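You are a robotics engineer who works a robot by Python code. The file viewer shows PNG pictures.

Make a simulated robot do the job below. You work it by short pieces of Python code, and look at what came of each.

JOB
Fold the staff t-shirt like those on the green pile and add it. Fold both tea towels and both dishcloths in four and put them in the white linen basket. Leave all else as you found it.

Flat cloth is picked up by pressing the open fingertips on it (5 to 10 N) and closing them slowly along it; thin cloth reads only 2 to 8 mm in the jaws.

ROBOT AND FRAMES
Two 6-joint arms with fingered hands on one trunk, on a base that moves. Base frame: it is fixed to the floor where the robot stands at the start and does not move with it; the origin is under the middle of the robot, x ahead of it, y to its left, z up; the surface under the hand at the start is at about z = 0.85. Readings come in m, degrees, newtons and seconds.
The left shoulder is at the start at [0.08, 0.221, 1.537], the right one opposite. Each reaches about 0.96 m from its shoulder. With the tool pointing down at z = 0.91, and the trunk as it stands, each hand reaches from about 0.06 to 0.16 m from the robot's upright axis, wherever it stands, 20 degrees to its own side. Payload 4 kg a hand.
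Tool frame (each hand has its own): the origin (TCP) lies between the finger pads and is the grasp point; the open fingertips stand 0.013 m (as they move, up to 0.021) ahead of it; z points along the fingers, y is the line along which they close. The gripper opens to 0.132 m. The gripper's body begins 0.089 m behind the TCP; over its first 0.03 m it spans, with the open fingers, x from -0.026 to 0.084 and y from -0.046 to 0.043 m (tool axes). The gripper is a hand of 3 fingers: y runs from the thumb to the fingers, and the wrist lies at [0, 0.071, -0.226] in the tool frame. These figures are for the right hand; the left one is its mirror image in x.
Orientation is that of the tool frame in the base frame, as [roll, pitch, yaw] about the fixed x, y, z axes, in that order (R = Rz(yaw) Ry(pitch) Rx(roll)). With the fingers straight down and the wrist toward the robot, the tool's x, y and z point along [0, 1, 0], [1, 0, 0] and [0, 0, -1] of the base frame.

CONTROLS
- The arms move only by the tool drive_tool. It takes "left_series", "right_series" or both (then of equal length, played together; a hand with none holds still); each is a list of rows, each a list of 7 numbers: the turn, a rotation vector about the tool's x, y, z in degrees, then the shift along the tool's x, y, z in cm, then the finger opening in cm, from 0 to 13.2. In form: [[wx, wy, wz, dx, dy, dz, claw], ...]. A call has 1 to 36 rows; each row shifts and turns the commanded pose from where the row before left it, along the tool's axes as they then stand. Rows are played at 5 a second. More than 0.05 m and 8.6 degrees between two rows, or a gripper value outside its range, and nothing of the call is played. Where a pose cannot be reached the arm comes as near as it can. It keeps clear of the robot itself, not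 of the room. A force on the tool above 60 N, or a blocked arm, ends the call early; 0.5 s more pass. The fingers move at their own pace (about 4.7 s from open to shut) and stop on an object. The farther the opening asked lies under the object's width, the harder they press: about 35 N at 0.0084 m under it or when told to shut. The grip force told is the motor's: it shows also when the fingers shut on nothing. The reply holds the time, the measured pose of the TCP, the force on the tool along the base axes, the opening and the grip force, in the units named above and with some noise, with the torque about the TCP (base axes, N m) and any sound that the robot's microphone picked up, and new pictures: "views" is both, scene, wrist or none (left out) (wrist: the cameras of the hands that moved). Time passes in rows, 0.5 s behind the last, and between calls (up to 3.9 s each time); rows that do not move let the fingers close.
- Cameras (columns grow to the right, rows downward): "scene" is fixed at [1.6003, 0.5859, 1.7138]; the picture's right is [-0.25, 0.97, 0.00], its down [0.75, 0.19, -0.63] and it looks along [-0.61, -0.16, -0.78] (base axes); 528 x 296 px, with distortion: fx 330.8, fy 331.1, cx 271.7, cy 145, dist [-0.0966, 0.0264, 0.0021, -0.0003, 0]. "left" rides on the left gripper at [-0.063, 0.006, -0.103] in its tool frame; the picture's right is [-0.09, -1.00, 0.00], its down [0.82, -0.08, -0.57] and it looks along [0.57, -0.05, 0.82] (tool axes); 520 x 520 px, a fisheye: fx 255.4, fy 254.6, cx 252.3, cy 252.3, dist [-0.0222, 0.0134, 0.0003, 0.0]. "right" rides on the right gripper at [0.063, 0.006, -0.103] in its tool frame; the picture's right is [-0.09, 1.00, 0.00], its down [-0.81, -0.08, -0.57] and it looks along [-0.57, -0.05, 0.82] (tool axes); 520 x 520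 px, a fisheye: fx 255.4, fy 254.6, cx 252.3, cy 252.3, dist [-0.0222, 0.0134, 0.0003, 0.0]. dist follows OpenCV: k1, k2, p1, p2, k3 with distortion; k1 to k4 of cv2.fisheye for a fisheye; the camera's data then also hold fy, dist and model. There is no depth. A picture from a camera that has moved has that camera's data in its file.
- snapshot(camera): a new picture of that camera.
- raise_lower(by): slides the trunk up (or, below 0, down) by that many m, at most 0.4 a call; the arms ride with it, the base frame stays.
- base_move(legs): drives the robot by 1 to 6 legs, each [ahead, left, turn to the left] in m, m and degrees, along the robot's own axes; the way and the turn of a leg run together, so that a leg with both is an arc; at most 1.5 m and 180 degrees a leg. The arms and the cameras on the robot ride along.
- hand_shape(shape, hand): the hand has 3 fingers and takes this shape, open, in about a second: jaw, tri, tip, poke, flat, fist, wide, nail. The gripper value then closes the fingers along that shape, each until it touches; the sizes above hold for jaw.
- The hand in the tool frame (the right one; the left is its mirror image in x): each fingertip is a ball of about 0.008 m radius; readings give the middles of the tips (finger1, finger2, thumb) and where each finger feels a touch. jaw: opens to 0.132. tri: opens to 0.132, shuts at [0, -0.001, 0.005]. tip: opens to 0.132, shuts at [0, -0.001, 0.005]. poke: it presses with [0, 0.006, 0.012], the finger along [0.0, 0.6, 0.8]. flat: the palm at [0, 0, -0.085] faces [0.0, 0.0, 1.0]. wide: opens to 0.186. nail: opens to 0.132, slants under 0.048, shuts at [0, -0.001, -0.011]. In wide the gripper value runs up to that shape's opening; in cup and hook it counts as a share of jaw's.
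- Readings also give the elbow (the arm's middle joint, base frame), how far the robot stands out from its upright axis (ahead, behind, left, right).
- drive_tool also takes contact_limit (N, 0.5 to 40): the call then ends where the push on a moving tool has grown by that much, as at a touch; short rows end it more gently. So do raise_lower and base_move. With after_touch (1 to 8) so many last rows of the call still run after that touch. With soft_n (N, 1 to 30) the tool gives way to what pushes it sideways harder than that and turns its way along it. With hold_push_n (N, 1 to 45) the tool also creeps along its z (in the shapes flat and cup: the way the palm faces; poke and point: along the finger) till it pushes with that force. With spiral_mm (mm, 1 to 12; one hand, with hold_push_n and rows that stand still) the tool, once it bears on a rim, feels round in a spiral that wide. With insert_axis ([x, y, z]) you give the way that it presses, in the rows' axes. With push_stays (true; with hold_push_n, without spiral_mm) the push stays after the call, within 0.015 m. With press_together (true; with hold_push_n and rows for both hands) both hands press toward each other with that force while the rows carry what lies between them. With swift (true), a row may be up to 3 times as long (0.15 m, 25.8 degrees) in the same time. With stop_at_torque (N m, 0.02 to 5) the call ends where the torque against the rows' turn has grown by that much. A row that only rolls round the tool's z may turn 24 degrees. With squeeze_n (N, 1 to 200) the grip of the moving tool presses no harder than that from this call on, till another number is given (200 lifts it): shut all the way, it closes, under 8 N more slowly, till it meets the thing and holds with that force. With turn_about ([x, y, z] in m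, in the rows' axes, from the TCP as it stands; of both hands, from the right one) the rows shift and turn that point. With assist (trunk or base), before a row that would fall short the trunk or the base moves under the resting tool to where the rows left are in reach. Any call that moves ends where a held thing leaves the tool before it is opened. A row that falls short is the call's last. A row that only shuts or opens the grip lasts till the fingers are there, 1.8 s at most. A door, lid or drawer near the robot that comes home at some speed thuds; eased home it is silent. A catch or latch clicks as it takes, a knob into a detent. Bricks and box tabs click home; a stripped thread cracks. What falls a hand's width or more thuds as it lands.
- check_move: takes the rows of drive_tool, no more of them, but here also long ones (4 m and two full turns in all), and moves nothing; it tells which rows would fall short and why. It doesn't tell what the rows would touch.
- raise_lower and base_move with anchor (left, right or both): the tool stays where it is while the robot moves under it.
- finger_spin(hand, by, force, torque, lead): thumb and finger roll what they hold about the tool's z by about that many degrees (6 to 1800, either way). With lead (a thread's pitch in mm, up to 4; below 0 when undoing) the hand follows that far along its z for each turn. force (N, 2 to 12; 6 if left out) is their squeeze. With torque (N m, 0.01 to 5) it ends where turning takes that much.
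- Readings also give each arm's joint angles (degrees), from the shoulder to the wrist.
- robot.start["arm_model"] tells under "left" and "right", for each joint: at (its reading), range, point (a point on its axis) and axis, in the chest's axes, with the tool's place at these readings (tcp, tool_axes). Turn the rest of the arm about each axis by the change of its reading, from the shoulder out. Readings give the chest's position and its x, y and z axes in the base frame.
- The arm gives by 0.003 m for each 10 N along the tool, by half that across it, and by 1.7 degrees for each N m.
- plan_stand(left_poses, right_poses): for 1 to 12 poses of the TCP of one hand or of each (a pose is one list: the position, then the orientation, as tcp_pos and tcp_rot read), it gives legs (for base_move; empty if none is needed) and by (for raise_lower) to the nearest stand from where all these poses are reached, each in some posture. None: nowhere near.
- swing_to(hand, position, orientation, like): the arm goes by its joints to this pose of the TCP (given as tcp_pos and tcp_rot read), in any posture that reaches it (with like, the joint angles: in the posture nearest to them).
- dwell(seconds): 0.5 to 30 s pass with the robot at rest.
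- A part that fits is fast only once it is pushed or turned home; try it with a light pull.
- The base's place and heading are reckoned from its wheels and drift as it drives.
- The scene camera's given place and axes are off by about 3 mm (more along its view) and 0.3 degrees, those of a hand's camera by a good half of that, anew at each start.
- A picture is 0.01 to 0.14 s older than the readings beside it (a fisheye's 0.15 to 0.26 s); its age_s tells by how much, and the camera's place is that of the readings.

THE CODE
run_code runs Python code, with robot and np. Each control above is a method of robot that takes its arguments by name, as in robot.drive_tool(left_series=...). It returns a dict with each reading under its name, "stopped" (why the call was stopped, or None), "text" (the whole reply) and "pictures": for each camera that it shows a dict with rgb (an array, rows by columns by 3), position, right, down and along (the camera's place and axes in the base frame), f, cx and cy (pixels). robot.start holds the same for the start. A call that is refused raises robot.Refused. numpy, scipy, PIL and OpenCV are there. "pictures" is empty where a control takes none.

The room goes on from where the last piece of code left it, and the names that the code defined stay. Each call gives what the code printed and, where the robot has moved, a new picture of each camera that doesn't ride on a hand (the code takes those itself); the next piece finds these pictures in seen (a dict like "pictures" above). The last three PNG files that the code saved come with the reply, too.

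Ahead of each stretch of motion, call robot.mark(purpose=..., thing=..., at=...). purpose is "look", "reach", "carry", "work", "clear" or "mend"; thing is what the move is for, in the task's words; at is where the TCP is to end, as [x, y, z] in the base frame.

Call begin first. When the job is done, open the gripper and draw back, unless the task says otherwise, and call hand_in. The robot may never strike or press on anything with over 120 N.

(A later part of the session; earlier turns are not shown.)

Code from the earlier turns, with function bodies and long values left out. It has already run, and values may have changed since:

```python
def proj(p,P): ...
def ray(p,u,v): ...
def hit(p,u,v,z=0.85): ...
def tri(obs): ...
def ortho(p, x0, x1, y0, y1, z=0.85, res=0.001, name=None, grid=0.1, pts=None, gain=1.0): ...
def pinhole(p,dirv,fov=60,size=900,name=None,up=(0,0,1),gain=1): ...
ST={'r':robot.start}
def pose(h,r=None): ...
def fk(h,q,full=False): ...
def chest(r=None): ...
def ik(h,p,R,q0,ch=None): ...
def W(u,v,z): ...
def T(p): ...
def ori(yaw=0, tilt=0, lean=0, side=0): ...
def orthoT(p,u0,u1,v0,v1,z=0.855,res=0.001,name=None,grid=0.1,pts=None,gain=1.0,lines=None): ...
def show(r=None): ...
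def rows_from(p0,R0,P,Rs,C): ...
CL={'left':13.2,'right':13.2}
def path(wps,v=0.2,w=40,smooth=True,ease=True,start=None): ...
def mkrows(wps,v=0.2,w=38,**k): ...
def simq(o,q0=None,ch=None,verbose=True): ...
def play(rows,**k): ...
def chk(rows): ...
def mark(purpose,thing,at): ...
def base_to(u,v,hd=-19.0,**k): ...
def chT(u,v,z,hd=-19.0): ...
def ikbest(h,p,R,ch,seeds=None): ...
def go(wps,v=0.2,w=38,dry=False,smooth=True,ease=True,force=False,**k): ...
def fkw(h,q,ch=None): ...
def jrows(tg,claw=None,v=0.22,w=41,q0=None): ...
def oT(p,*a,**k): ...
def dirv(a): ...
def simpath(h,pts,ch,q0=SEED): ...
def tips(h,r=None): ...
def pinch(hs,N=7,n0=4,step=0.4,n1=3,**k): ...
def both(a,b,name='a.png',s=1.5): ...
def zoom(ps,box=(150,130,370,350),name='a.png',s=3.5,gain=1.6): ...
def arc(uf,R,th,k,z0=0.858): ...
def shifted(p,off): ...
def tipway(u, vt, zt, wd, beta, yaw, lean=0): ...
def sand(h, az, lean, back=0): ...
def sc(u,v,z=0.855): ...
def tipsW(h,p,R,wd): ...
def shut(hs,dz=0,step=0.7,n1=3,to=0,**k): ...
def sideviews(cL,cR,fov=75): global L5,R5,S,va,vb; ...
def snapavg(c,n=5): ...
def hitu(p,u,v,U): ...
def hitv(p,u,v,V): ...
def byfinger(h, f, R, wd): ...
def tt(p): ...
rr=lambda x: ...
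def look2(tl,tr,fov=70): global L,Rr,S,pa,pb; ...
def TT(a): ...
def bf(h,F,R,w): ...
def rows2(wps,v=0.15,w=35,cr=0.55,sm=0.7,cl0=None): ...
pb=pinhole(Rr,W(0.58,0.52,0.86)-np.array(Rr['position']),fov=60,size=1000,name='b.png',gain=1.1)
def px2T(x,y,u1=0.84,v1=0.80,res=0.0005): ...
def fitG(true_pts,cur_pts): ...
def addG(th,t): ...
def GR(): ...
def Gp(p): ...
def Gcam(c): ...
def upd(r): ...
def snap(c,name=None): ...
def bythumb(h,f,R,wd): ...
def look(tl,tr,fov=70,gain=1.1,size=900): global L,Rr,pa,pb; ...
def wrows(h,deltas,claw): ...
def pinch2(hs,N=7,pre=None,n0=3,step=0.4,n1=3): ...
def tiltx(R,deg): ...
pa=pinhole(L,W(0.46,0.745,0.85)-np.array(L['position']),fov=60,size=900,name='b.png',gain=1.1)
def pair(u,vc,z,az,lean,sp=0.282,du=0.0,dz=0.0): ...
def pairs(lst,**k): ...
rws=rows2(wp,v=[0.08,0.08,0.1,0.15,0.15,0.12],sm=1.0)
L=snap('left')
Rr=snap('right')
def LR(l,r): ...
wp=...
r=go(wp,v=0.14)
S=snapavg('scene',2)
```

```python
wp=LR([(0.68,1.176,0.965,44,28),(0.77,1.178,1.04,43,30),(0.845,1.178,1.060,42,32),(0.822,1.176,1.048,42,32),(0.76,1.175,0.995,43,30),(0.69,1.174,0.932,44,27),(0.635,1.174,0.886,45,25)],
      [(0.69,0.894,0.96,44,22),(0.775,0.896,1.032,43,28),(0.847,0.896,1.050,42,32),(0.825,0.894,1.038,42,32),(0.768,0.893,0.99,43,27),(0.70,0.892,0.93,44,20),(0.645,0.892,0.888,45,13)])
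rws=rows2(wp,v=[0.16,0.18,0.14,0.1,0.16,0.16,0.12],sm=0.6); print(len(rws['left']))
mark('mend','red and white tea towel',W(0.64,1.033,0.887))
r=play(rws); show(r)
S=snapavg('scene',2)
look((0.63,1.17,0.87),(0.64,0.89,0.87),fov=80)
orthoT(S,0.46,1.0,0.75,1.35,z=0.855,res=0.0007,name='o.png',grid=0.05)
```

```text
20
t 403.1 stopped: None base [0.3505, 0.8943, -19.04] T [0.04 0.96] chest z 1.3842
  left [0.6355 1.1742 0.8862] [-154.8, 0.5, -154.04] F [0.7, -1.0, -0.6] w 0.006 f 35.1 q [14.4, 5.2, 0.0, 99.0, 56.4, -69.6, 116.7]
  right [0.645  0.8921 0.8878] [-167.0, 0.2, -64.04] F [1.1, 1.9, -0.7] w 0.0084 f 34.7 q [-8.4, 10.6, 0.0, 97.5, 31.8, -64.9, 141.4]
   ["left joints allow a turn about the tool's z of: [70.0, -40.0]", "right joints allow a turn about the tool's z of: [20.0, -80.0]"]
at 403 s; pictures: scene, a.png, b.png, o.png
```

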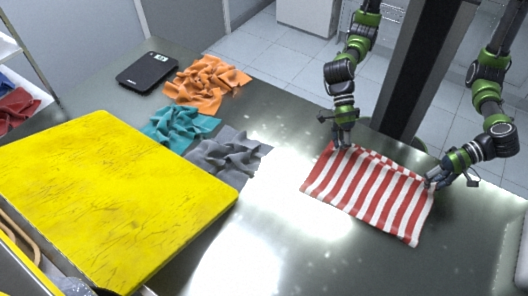

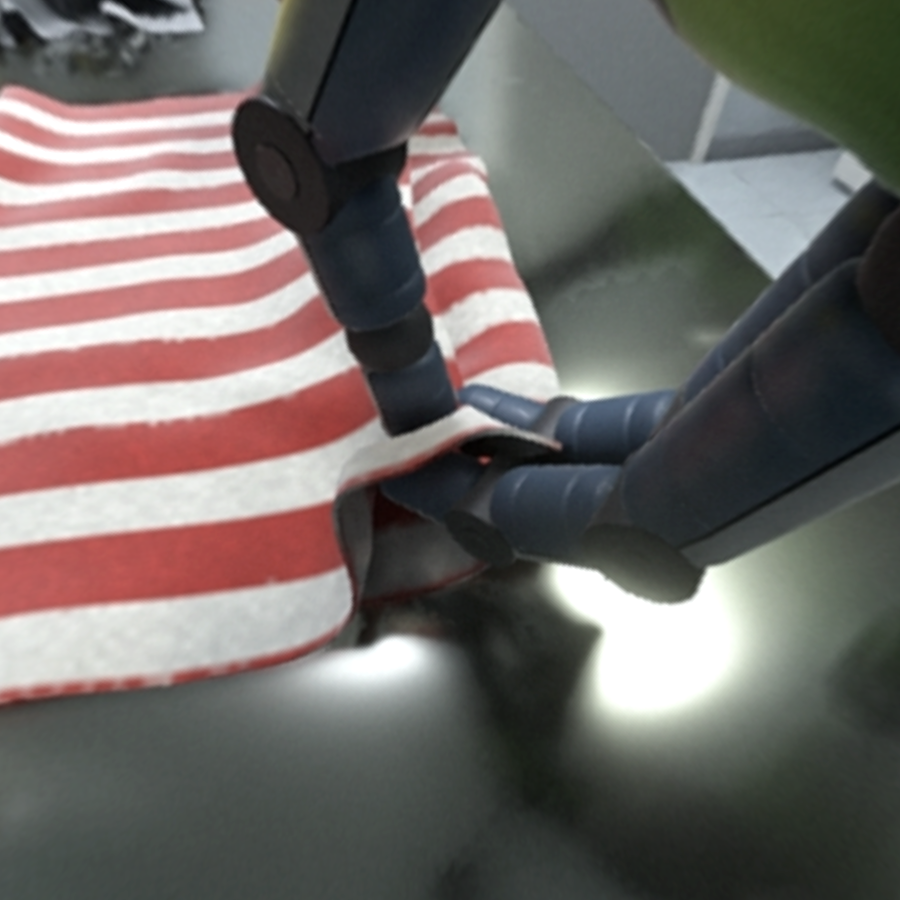

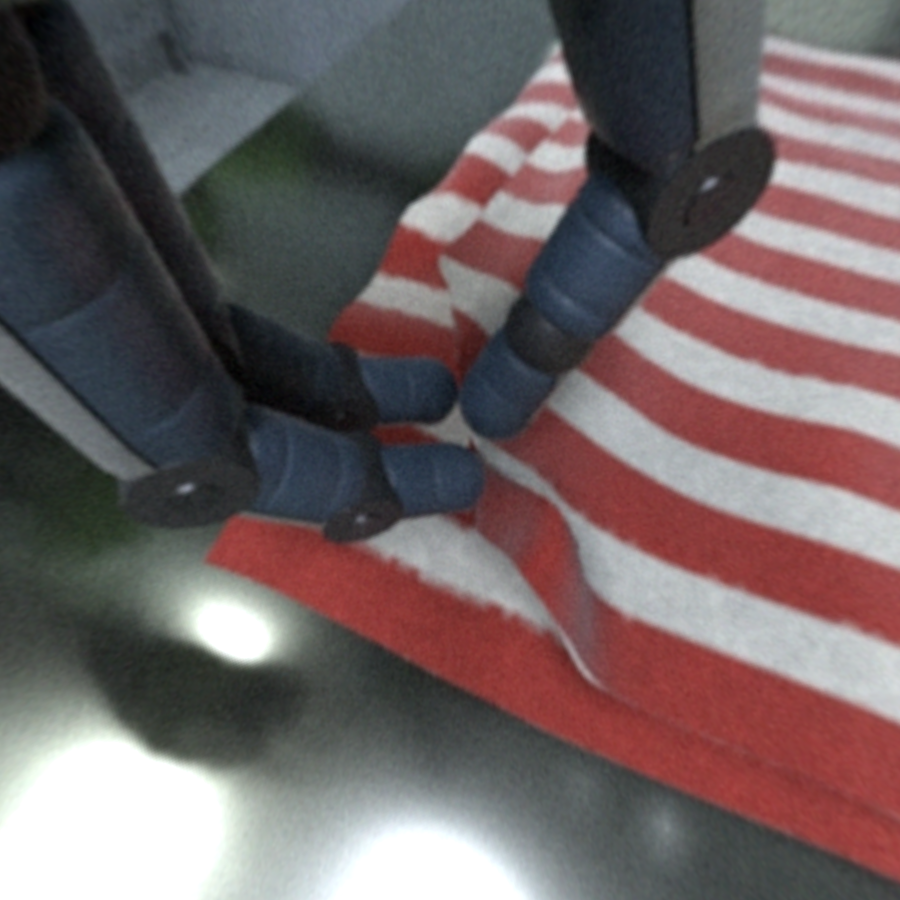

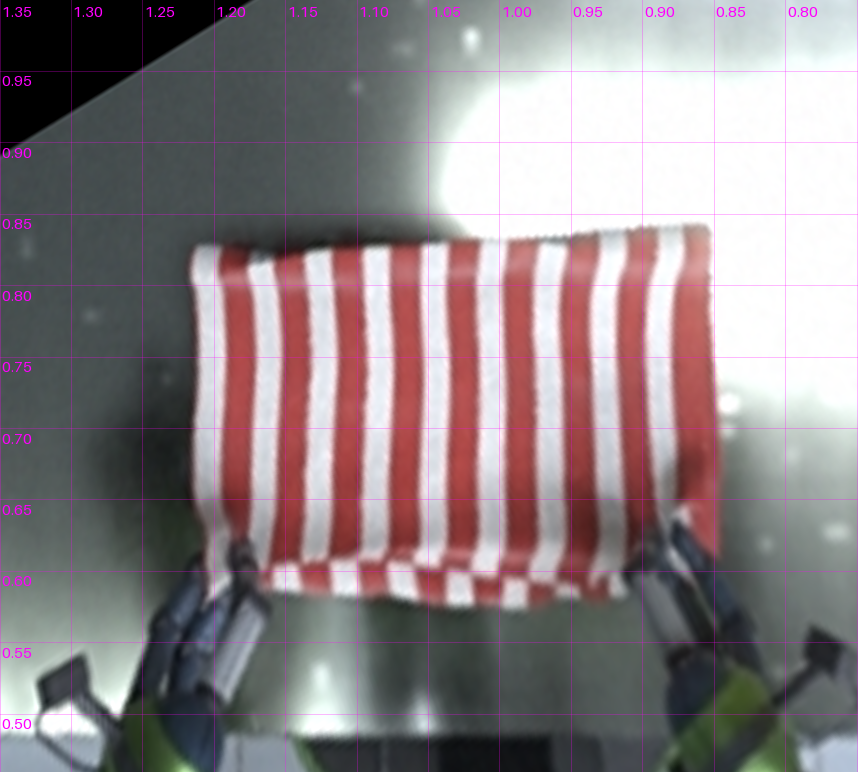

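```python
sl=sand('left',-45,24); sr=sand('right',45,6)
mark('work','red and white tea towel',W(0.617,1.027,0.87))
wp={'left':[(W(0.612,1.169,0.871),sl,0)],'right':[(W(0.624,0.885,0.869),sr,0)]}
r=go(wp,v=0.06)
fl=tips('left')[:2].mean(0); print(fl,tips('right'))
pR,RR=pose('right')
wp={'left':[byfinger('left',fl+[-0.003,0.003,0],sl,2.0),byfinger('left',fl+[-0.024,0.022,0.0],sl,3.0),byfinger('left',fl+[-0.032,0.028,0.012],sand('left',-45,18),3.2),(W(0.60,1.175,0.925),sand('left',-45,6),3.2)],
    'right':[(pR+W(-0.002,-0.002,0.0),RR,2.2),(pR+W(-0.008,-0.008,0.002),RR,3.2),(pR+W(-0.008,-0.008,0.02),RR,3.2),(W(0.65,0.91,0.935),sand('right',45,0),3.2)]}
rws=rows2(wp,v=[0.05,0.07,0.08,0.13],cl0={'left':0.6,'right':0.8},sm=0.5); print(len(rws['left']))
mark('clear','red and white tea towel',W(0.62,1.04,0.93))
r=play(rws); show(r)
S=snapavg('scene',2); L=snap('left'); Rr=snap('right')
orthoT(L,0.5,0.9,0.95,1.3,z=0.854,res=0.0005,name='a.png',grid=0.02)
orthoT(Rr,0.5,0.9,0.78,1.13,z=0.854,res=0.0005,name='b.png',grid=0.02)
orthoT(S,0.46,1.0,0.75,1.35,z=0.855,res=0.0007,name='o.png',grid=0.05)
```

```text
t 404.6 stopped: None base [0.3505, 0.8943, -19.04] T [0.04 0.96] chest z 1.3842
  left [0.6119 1.1682 0.8712] [-156.0, -0.5, -153.94] F [0.9, -2.1, -0.5] w 0.006 f 34.8 q [14.2, 1.9, 0.0, 101.0, 55.7, -69.6, 116.9]
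  right [0.6242 0.8853 0.8695] [-174.0, 0.3, -64.14] F [0.7, 3.4, -0.2] w 0.0084 f 34.6 q [-9.9, 10.3, 0.0, 97.1, 26.3, -69.1, 144.3]
   ["left joints allow a turn about the tool's z of: [70.0, -40.0]", "right joints allow a turn about the tool's z of: [20.0, -80.0]"]
[0.60859863 1.17126398 0.86609603] [[0.62578882 0.87054128 0.86413851]
 [0.61132893 0.88900538 0.86656311]
 [0.62918142 0.89123485 0.86890576]]
10
t 407.2 stopped: None base [0.3505, 0.8943, -19.04] T [0.04 0.96] chest z 1.3841
  left [0.5993 1.1755 0.9252] [-174.1, 0.1, -154.34] F [0.9, 0.9, -0.7] w 0.0317 f 0.0 q [8.0, 8.6, 0.0, 108.9, 35.3, -86.6, 134.4]
  right [0.6498 0.9097 0.9345] [180.0, 0.0, -63.94] F [-0.2, -0.4, -0.2] w 0.0314 f 0.1 q [-13.8, 20.4, 0.0, 95.5, 19.6, -80.7, 151.8]
   ["left joints allow a turn about the tool's z of: [50.0, -30.0]", "right joints allow a turn about the tool's z of: [20.0, -70.0]"]
at 407 s; pictures: scene, a.png, b.png, o.png
```

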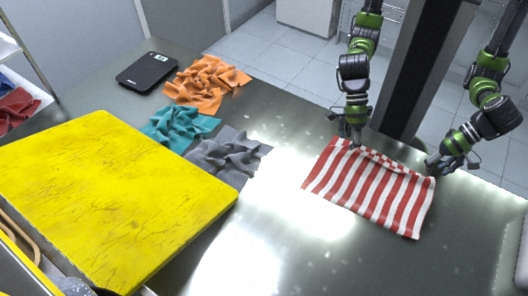

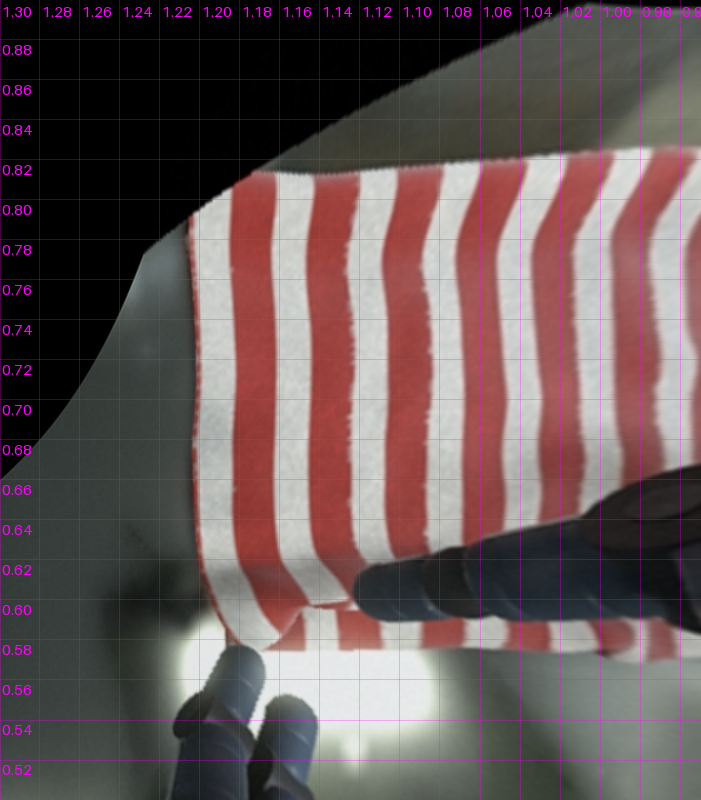

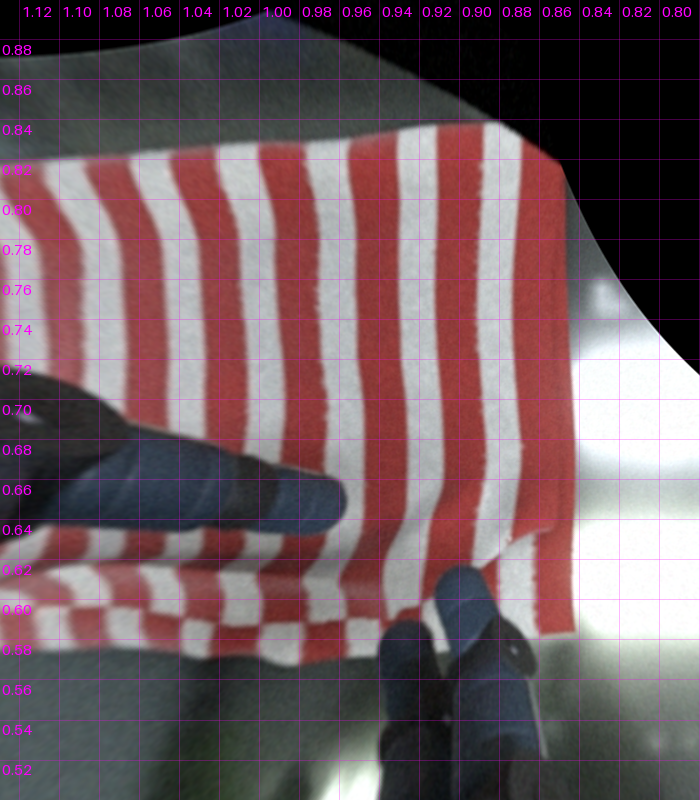

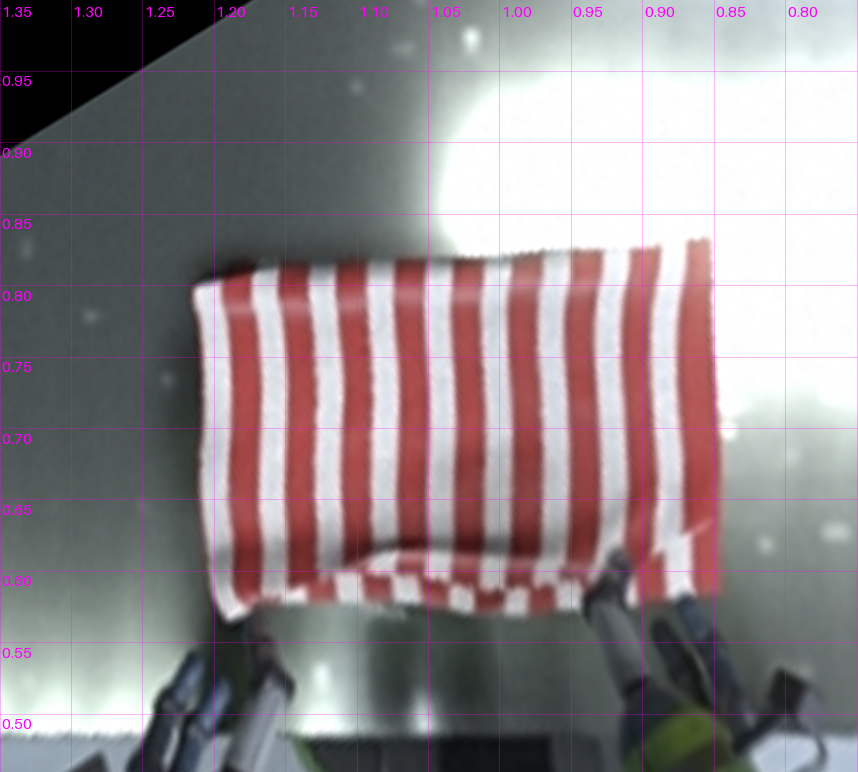

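```python
L=snapavg('left',2); Rr=snapavg('right',3)
pa=pinhole(L,W(0.62,1.12,0.86)-np.array(L['position']),fov=70,size=1000,name='a.png',gain=1.0)
pb=pinhole(Rr,W(0.61,0.94,0.86)-np.array(Rr['position']),fov=70,size=1000,name='b.png',gain=1.1)
```

```text
at 407 s; pictures: a.png, b.png
```

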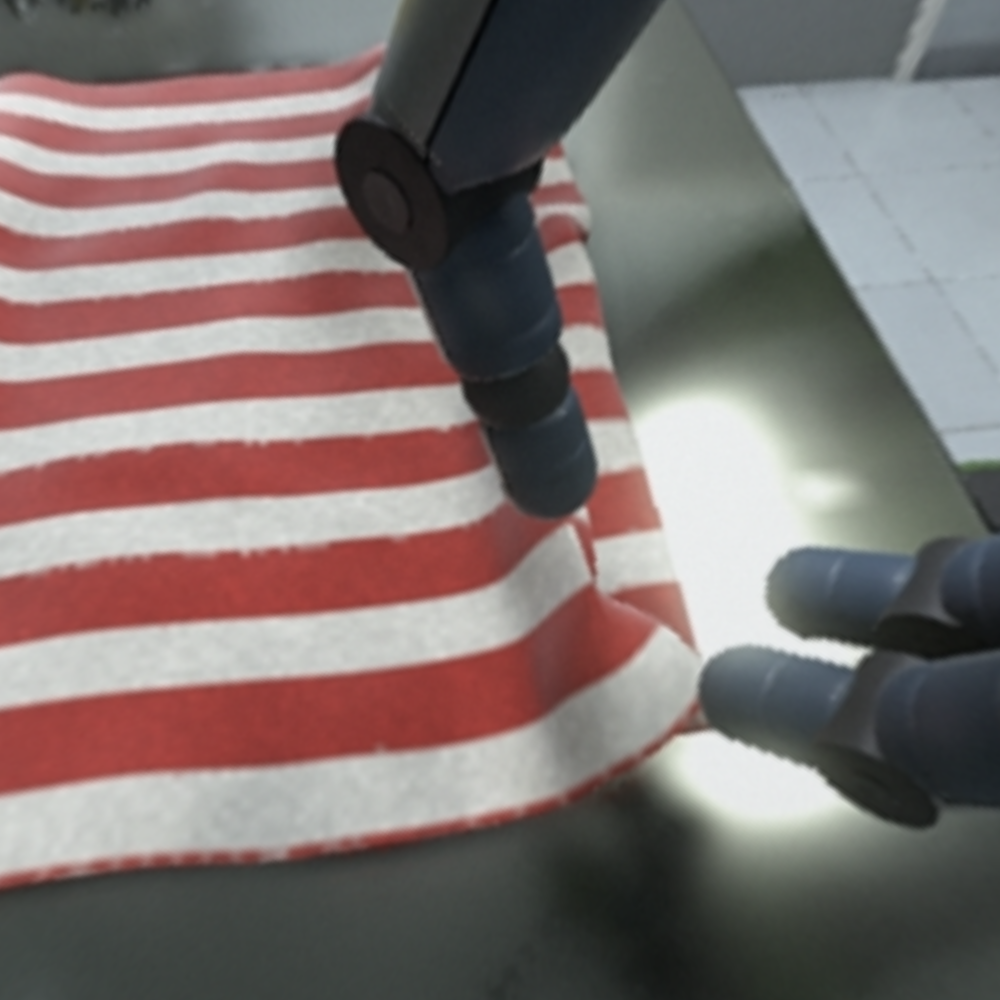

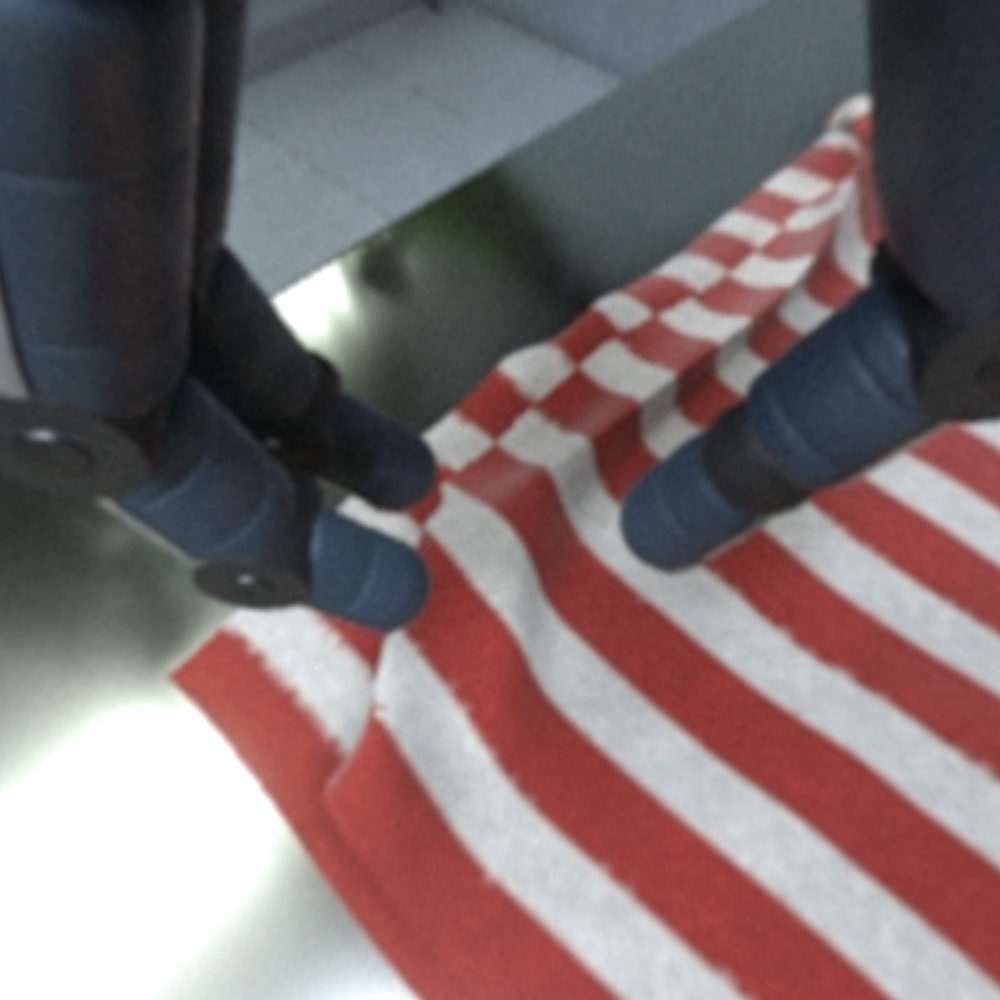

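```python
oL=tiltx(ori(116),-1.5); oR=tiltx(ori(-118),-1.5)
tL=byfinger('left',(0.613,1.182,0.876),oL,2.8)
tR=bythumb('right',(0.784,1.186,0.877),oR,2.8)
print(TT(tipsW('left',*tL)),TT(tipsW('right',*tR)))
wp={'left':[(W(0.607,1.172,0.925),ori(128),3.0),(tL[0]+[0,0,0.025],oL,2.8),tL],'right':[(W(0.73,1.04,0.945),ori(-125),3.0),(tR[0]+[0,-0.01,0.03],oR,2.8),tR]}
rws=rows2(wp,v=[0.22,0.2,0.09],sm=0.8); c=chk(rws); print(len(rws['left']))
```

```text
[[0.624, 1.187, 0.876], [0.602, 1.177, 0.876], [0.633, 1.142, 0.875]] [[0.773, 1.141, 0.878], [0.752, 1.152, 0.878], [0.784, 1.186, 0.877]]
right hand would fall short: row 7, 8, 9, 10 (row 7: the arm is stretched; short by 0.013 m and 1.0 degrees; the last pose is in reach with the trunk moved by -0.25 m; with assist the robot looks for a place from which the rows are in reach)
left fingertips at the last pose, as now bent (base frame): [[0.989, 0.957, 0.875], [0.966, 0.953, 0.875], [0.985, 0.907, 0.875]]
right fingertips at the last pose, as now bent (base frame): [[1.117, 0.867, 0.877], [1.1, 0.884, 0.877], [1.143, 0.911, 0.877]]
10
at 407 s; pictures: scene
```

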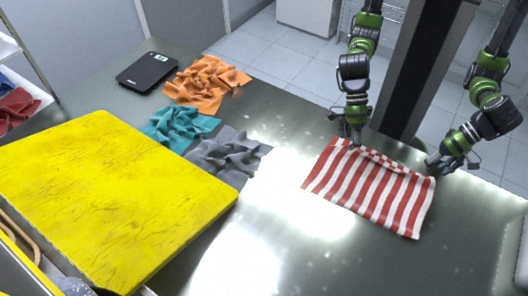

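```python
qL=ST['r']['left_joint angles']; qR=ST['r']['right_joint angles']
for bu,bv,cz in [(0.12,1.0,1.384),(0.04,0.96,1.30)]:
    ch=chT(bu,bv,cz); print(bu,bv,cz)
    simpath('left',[(W(0.623,1.162,0.863),oL),(W(0.626,1.03,0.98),ori(120)),(W(0.626,0.915,0.872),ori(120))],ch,qL)
    simpath('right',[(W(0.773,1.166,0.863),oR),(W(0.776,1.03,0.98),ori(-120)),(W(0.78,0.915,0.872),ori(-120))],ch,qR)
```

```text
0.12 1.0 1.384
   left [0.623, 1.162, 0.863] [0, 4, 0, 105, 34, -90, 122] 0.0
   left [0.626, 1.03, 0.98] [-18, 13, 0, 114, 26, -95, 148] 0.0
   left [0.626, 0.915, 0.872] [-32, 14, 0, 94, 19, -72, 152] 0.0
   right [0.773, 1.166, 0.863] [-31, 47, 0, 37, 24, -53, 140] 0.0
   right [0.776, 1.03, 0.98] [-19, 36, 0, 78, 25, -82, 143] 0.0
   right [0.78, 0.915, 0.872] [-8, 28, 0, 72, 32, -76, 127] 0.0
0.04 0.96 1.3
   left [0.623, 1.162, 0.863] [5, 20, 0, 99, 36, -100, 124] 0.0
   left [0.626, 1.03, 0.98] [-11, 29, 0, 106, 30, -104, 146] 0.0
   left [0.626, 0.915, 0.872] [-23, 25, 0, 91, 23, -83, 147] 0.0
   right [0.773, 1.166, 0.863] [-31, 67, 0, 12, 27, -43, 134] 0.0266
   right [0.776, 1.03, 0.98] [-20, 56, 0, 54, 25, -78, 142] 0.0
   right [0.78, 0.915, 0.872] [-10, 46, 0, 55, 31, -75, 129] 0.0
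at 407 s; pictures: none, as the robot has not moved
```

```python
mark('reach','red and white tea towel',tR[0])
r=base_to(0.12,1.0)
wp={'left':[(W(0.645,1.185,0.922),ori(125),3.0),(tL[0]+[0,0,0.025],oL,2.8),tL],'right':[(W(0.762,1.07,0.935),ori(-125),3.0),(tR[0]+W(0,-0.01,0.03),oR,2.8),tR]}
rws=rows2(wp,v=[0.22,0.18,0.09],sm=0.8); c=chk(rws)
if 'fall short' not in c['text']:
    r=play(rws); show(r)
    L=snap('left'); Rr=snap('right')
    orthoT(L,0.54,0.72,1.08,1.26,z=0.854,res=0.00022,name='a.png',grid=0.01)
    orthoT(Rr,0.70,0.88,1.08,1.26,z=0.856,res=0.00022,name='b.png',grid=0.01)
    print(tips('left'),tips('right'))
```

```text
t 409.1 stopped: None base [0.4381, 0.9092, -18.64] T [0.118 1.002] chest z 1.3842
  left [0.6783 1.2162 0.9255] [-174.0, 0.1, -154.24] F [1.1, 0.7, -0.3] w 0.0317 f 0.0 q [8.1, 8.7, 0.0, 108.8, 35.4, -86.5, 134.3]
  right [0.7286 0.9503 0.9354] [-179.9, -0.1, -63.84] F [0.1, -0.4, -0.4] w 0.0314 f 0.1 q [-13.8, 20.4, 0.0, 95.6, 19.7, -80.7, 151.8]
every row is in reach
left fingertips at the last pose, as now bent (base frame): [[0.989, 0.957, 0.874], [0.966, 0.953, 0.874], [0.986, 0.907, 0.874]]
right fingertips at the last pose, as now bent (base frame): [[1.119, 0.867, 0.877], [1.101, 0.884, 0.877], [1.144, 0.911, 0.877]]
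t 412.2 stopped: None base [0.4381, 0.9092, -18.64] T [0.118 1.002] chest z 1.3842
  left [0.625  1.1616 0.8786] [178.6, 0.0, -172.94] F [0.8, 1.1, 0.9] w 0.0288 f 0.1 q [-0.8, 3.8, 0.0, 108.5, 33.8, -92.0, 124.0]
  right [0.7745 1.1665 0.8816] [178.4, -0.2, -47.04] F [0.1, -0.6, 0.3] w 0.0286 f 0.1 q [-31.1, 44.2, 0.0, 47.0, 21.7, -58.6, 143.2]
   ["left joints allow a turn about the tool's z of: [40.0, -40.0]", "right joints allow a turn about the tool's z of: [20.0, -30.0]"]
[[0.62574623 1.18690396 0.8742463 ]
 [0.60471799 1.17618356 0.87393662]
 [0.63545492 1.14087371 0.87433183]] [[0.77418547 1.14058489 0.8775828 ]
 [0.75320392 1.15287967 0.87707022]
 [0.78565225 1.18635786 0.87656409]]
at 412 s; pictures: scene, a.png, b.png
```

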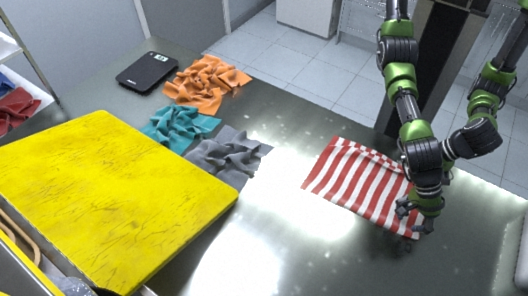

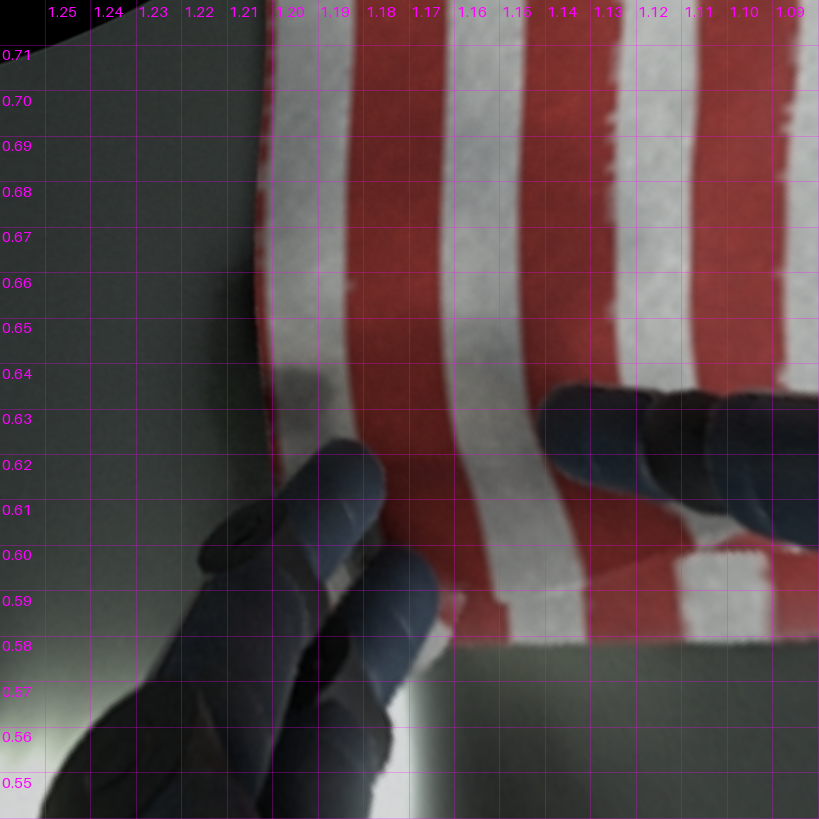

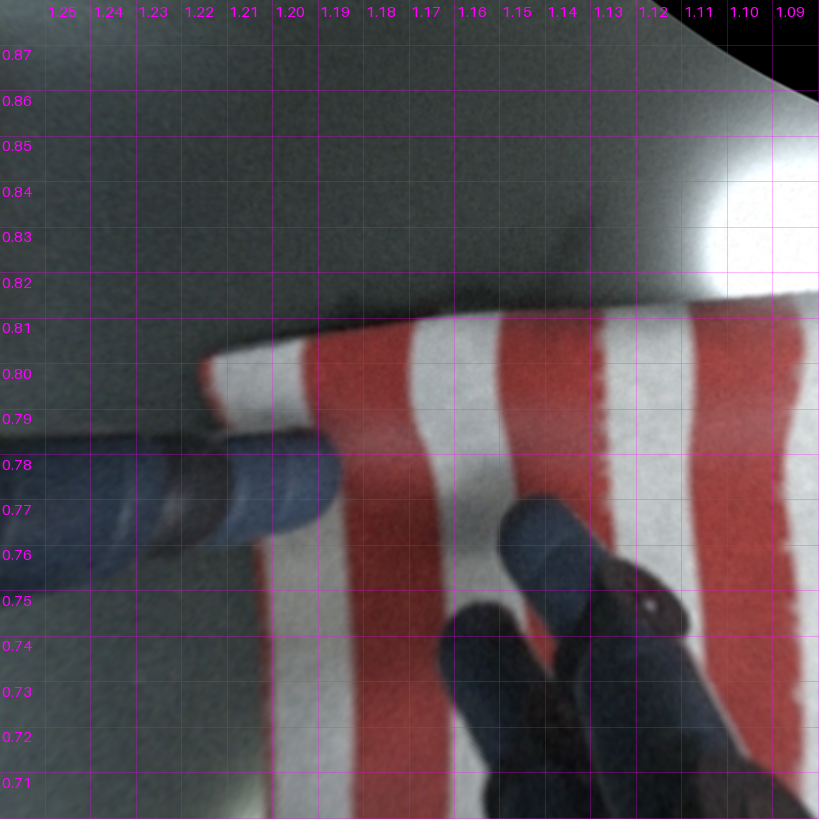

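```python
def pinch3(sg,N=7,pre=None,w0=None,n0=3,step=0.4,n1=3,wend=1.0):
    # sg[h]: -1 thumb stays, +1 fingers stay, 0 symmetric
    hs=list(sg); w0=w0 or {h:CL[h] for h in hs}
    n=max(int(np.ceil(w0[h]/step)) for h in hs)
    rows={}
    for h in hs:
        d=(pre or {}).get(h,(0,0,0))
        rows[h]=wrows(h,[tuple(np.array(d)/2)]*2+[(0,0,0)]*(n0-1),w0[h])
        wp_=w0[h]
        for i in range(n):
            w_=max(0,w0[h]*(1-(i+1)/n)); dy=sg[h]*(max(wp_,wend)-max(w_,wend))/2; wp_=w_
            rows[h].append([0,0,0,0,float(dy),0,float(w_)])
        rows[h]+=[[0,0,0,0,0,0,0]]*n1
    r=play(rows,hold_push_n=N); show(r); return r
mark('reach','red and white tea towel',W(0.70,1.158,0.864))
r=pinch3({'left':-1,'right':1},pre={'left':(0.0,-0.005,-0.008),'right':(-0.001,-0.005,-0.010)},w0={'left':3.3,'right':3.3},wend=1.2)
look((0.628,1.15,0.865),(0.77,1.155,0.865),fov=60)
```

```text
t 415.7 stopped: None base [0.4381, 0.9092, -18.64] T [0.118 1.002] chest z 1.3843
  left [0.6292 1.1477 0.8639] [178.6, 0.2, -172.94] F [0.7, 2.6, 6.5] w 0.0072 f 34.4 q [-2.7, 4.1, 0.0, 105.5, 33.1, -88.7, 124.0]
  right [0.7695 1.1528 0.8623] [178.5, 0.0, -47.04] F [0.0, 0.2, 8.6] w 0.0127 f 35.2 q [-30.1, 42.2, 0.0, 47.3, 22.9, -57.4, 141.4]
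   ['left_mean force: [0.33, 2.54, 7.59]', 'right_mean force: [0.49, 0.89, 7.44]', "left joints allow a turn about the tool's z of: [40.0, -40.0]", "right joints allow a turn about the tool's z of: [20.0, -30.0]"]
at 416 s; pictures: scene, a.png, b.png
```

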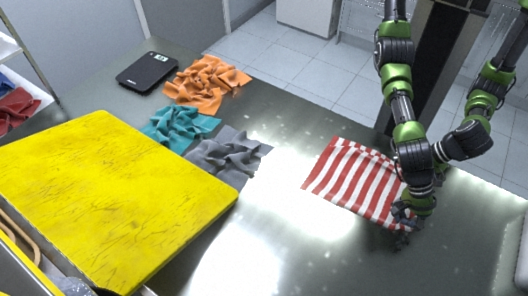

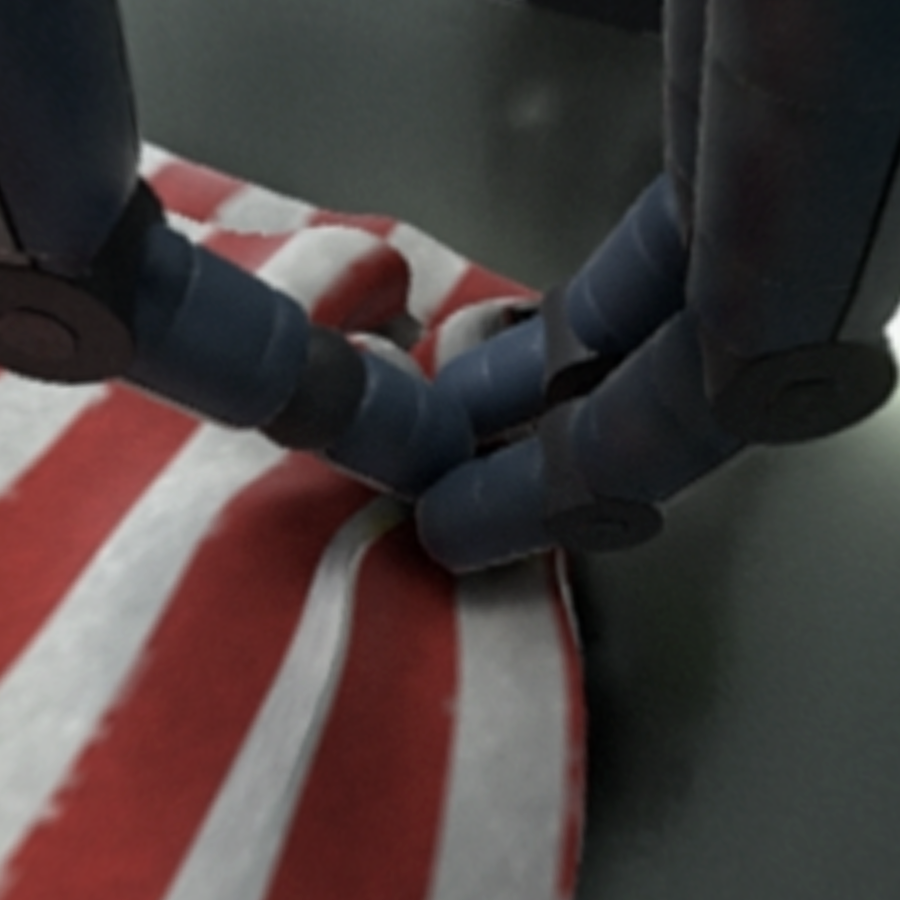

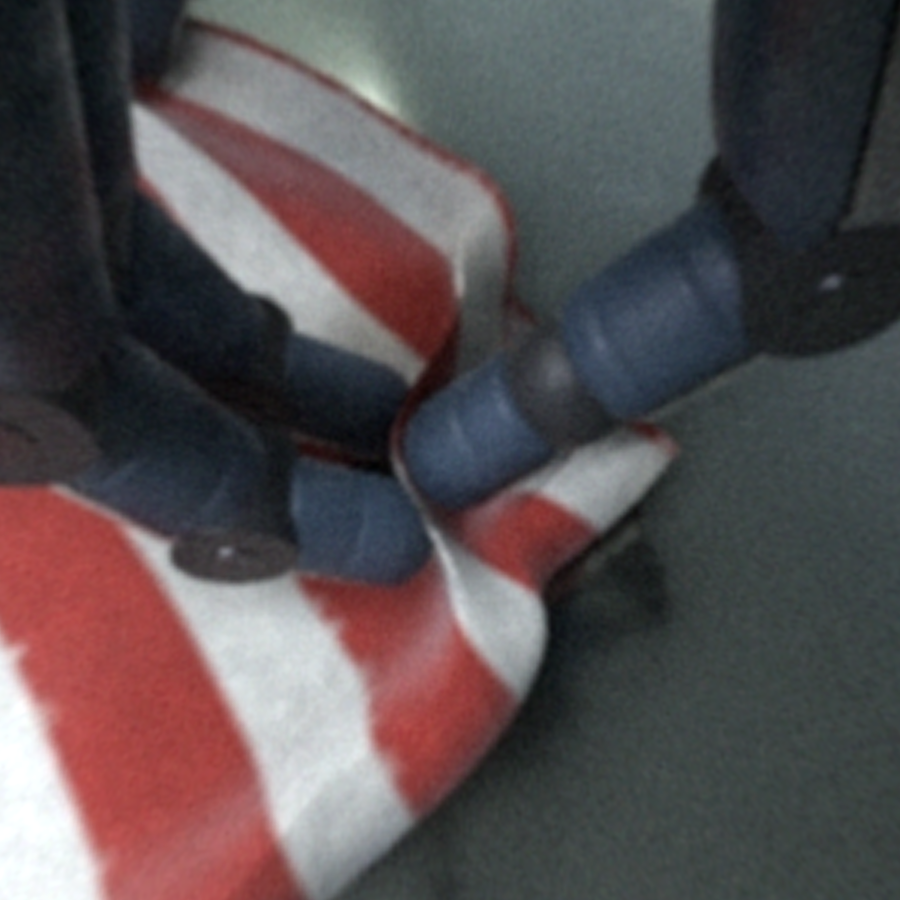

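```python
pL,RL=pose('left'); pR,RR=pose('right')
wp={'left':[(pL+W(0,-0.004,0.015),RL,0),(pL+W(0,-0.03,0.055),RL,0)],'right':[(pR+W(0,-0.004,0.015),RR,0),(pR+W(0,-0.03,0.055),RR,0)]}
mark('work','red and white tea towel',W(0.70,1.12,0.918))
r=go(wp,v=0.07)
S=snapavg('scene',2)
look((0.63,1.14,0.875),(0.77,1.13,0.875),fov=75)
pS=pinhole(S,W(0.68,1.12,0.88)-np.array(S['position']),fov=16,size=800,name='c.png',gain=1.1)
```

```text
t 417.5 stopped: None base [0.4381, 0.9092, -18.64] T [0.118 1.002] chest z 1.3842
  left [0.6291 1.1173 0.9164] [178.6, 0.1, -172.94] F [0.8, 1.1, 0.3] w 0.0058 f 35.0 q [-7.1, 6.7, 0.0, 111.7, 31.5, -94.0, 132.1]
  right [0.7687 1.1215 0.9126] [178.4, 0.0, -47.04] F [-0.3, -0.2, 0.4] w 0.0101 f 35.2 q [-27.7, 38.2, 0.0, 63.0, 21.9, -69.2, 143.9]
   ["left joints allow a turn about the tool's z of: [30.0, -40.0]", "right joints allow a turn about the tool's z of: [20.0, -60.0]"]
at 418 s; pictures: scene, a.png, b.png, c.png
```

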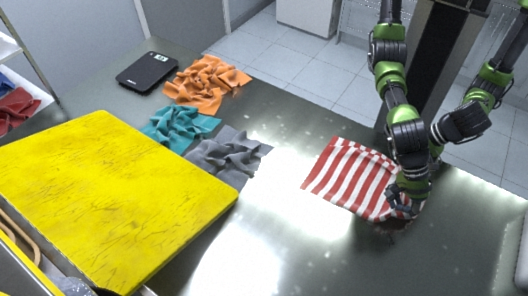

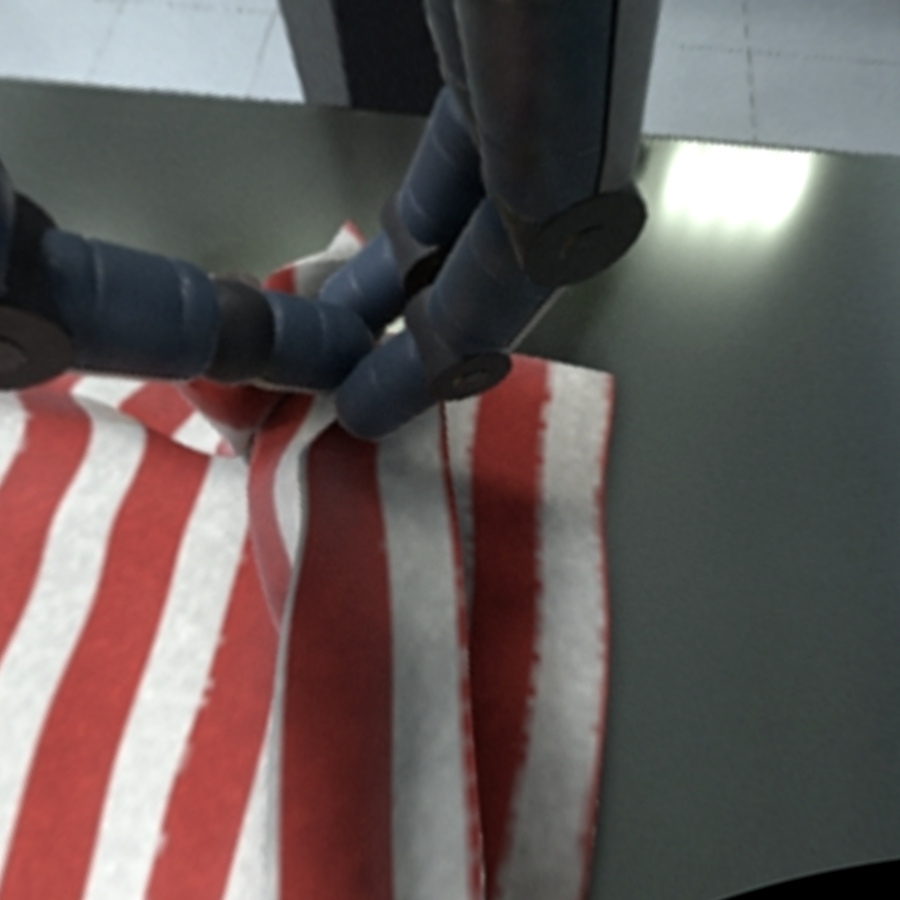

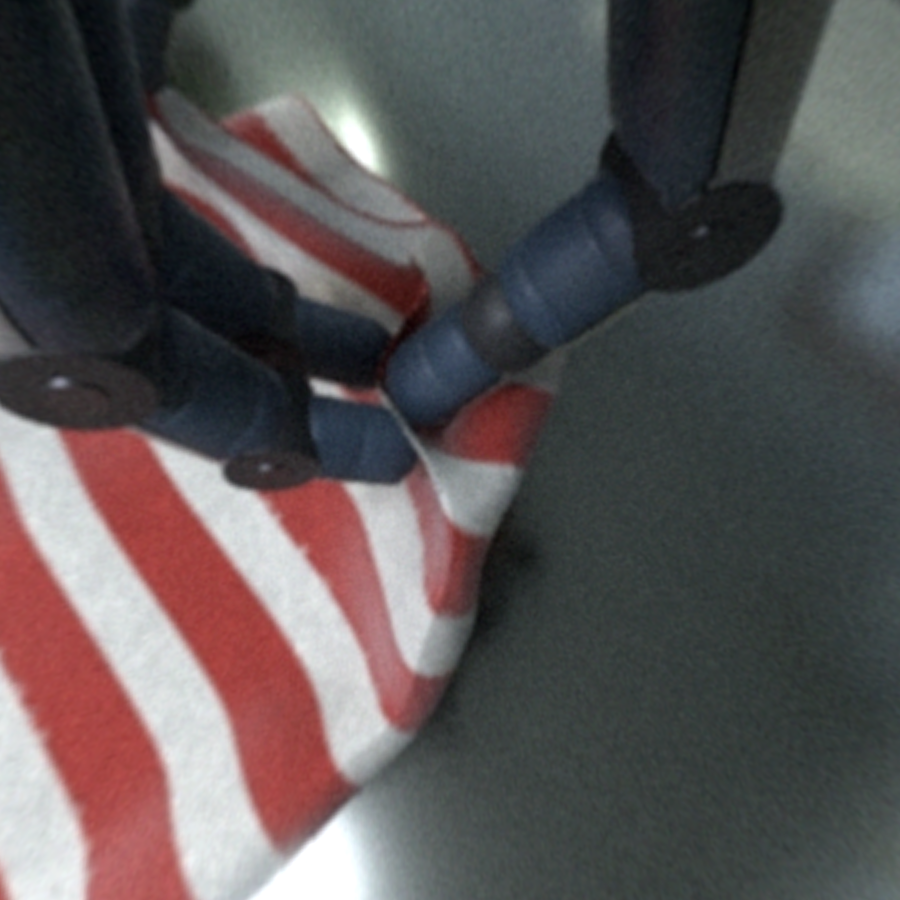

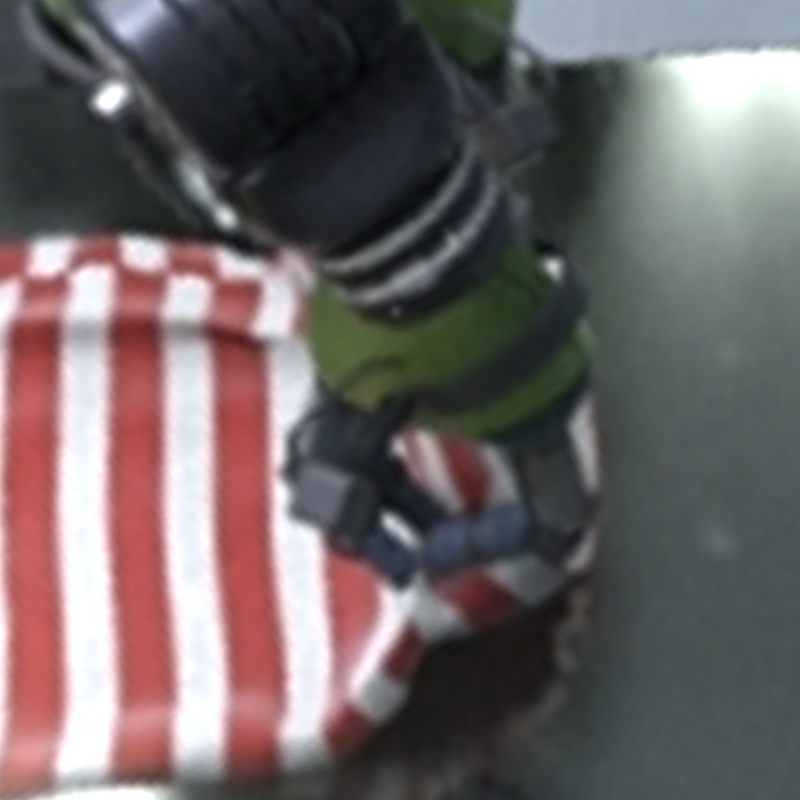

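```python
print('lower corner',tt(hit(pa,612,375,0.853)),'edge',tt(hit(pa,605,520,0.853)),tt(hit(pa,610,620,0.853)),tt(hit(pa,585,890,0.853)),'near edge',tt(hit(pa,515,355,0.853)))
print('from R',tt(hit(pb,300,97,0.853)))
p,e=tri([(pa,612,375),(pb,300,97)]); print(tt(p),e)
print(tips('left'),tips('right'))
orthoT(L,0.54,0.78,1.02,1.26,z=0.853,res=0.0003,name='a.png',grid=0.01,gain=1.3)
```

```text
lower corner [0.59  1.187 0.853] edge [0.637 1.186 0.853] [0.665 1.189 0.853] [0.728 1.185 0.853] near edge [0.586 1.155 0.853]
from R [0.592 1.189 0.853]
[0.59  1.189 0.852] [array([4.8, 2.5]), array([-4. ,  0.6])]
[[0.63843344 1.12597303 0.91361012]
 [0.61590826 1.11900185 0.91225783]
 [0.62948968 1.11647455 0.91777759]] [[0.77630616 1.11090152 0.91065997]
 [0.7549195  1.1200992  0.90941353]
 [0.77167707 1.12646091 0.91253802]]
at 418 s; pictures: a.png
```

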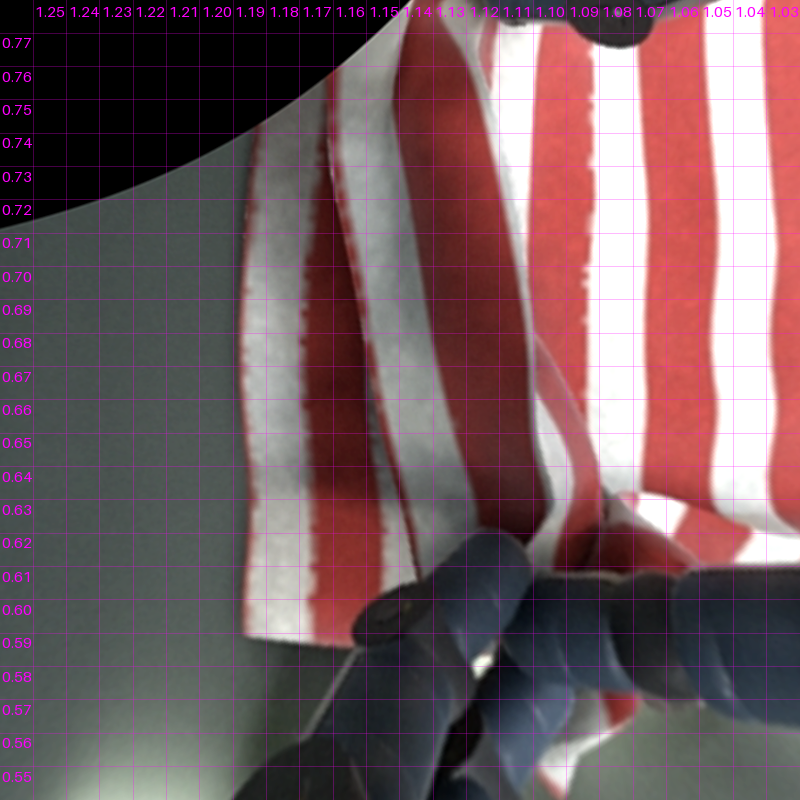

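```python
pL,RL=pose('left'); pR,RR=pose('right')
oL=tiltx(ori(116),-1.5)
t1=byfinger('left',(0.622,1.160,0.868),oL,5.2)
wp={'left':[(W(0.633,1.135,0.895),RL,0),(W(0.634,1.148,0.870),RL,0)],'right':[(W(0.769,1.137,0.892),RR,0),(W(0.769,1.150,0.868),RR,0)]}
mark('mend','red and white tea towel',t1[0])
r=go(wp,v=0.08)
wp={'left':[byfinger('left',(0.627,1.158,0.869),oL,2.0),byfinger('left',(0.624,1.159,0.874),oL,3.6),t1]}
rws=rows2(wp,v=0.06,cl0={'left':0.6},sm=0); c=chk(rws)
r=play(rws); show(r)
L=snap('left')
orthoT(L,0.54,0.78,1.02,1.26,z=0.854,res=0.0003,name='a.png',grid=0.01,gain=1.3)
pa=pinhole(L,W(0.635,1.135,0.86)-np.array(L['position']),fov=75,size=900,name='b.png',gain=1.3)
print(tips('left'))
```

```text
t 419.1 stopped: None base [0.4381, 0.9092, -18.64] T [0.118 1.002] chest z 1.3842
  left [0.6336 1.1478 0.8703] [178.6, 0.1, -172.94] F [0.5, 0.8, 1.6] w 0.0055 f 34.9 q [-2.7, 4.8, 0.0, 105.9, 33.2, -89.6, 124.6]
  right [0.7692 1.1501 0.8684] [178.4, 0.0, -47.04] F [-0.6, -0.6, 0.7] w 0.0101 f 34.5 q [-30.0, 41.4, 0.0, 50.0, 22.4, -59.2, 142.1]
   ["left joints allow a turn about the tool's z of: [40.0, -40.0]", "right joints allow a turn about the tool's z of: [20.0, -40.0]"]
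every row is in reach
left fingertips at the last pose, as now bent (base frame): [[0.996, 0.903, 0.868], [0.972, 0.902, 0.868], [0.985, 0.896, 0.873]]
t 421.3 stopped: None base [0.4381, 0.9092, -18.64] T [0.118 1.002] chest z 1.3842
  left [0.6381 1.1297 0.8713] [178.6, 0.0, -172.94] F [0.5, 1.1, 0.7] w 0.0514 f 0.1 q [-5.2, 5.7, 0.0, 105.0, 32.2, -88.4, 126.6]
  right [0.7692 1.1499 0.8683] [178.4, 0.0, -47.04] F [-0.4, -0.4, 0.4] w 0.0101 f 34.9 q [-30.0, 41.3, 0.0, 50.0, 22.4, -59.2, 142.1]
   ["left joints allow a turn about the tool's z of: [40.0, -40.0]"]
[[0.63395558 1.16463597 0.86721017]
 [0.61226594 1.15435751 0.86741744]
 [0.65344035 1.09770442 0.86583159]]
at 421 s; pictures: scene, a.png, b.png
```

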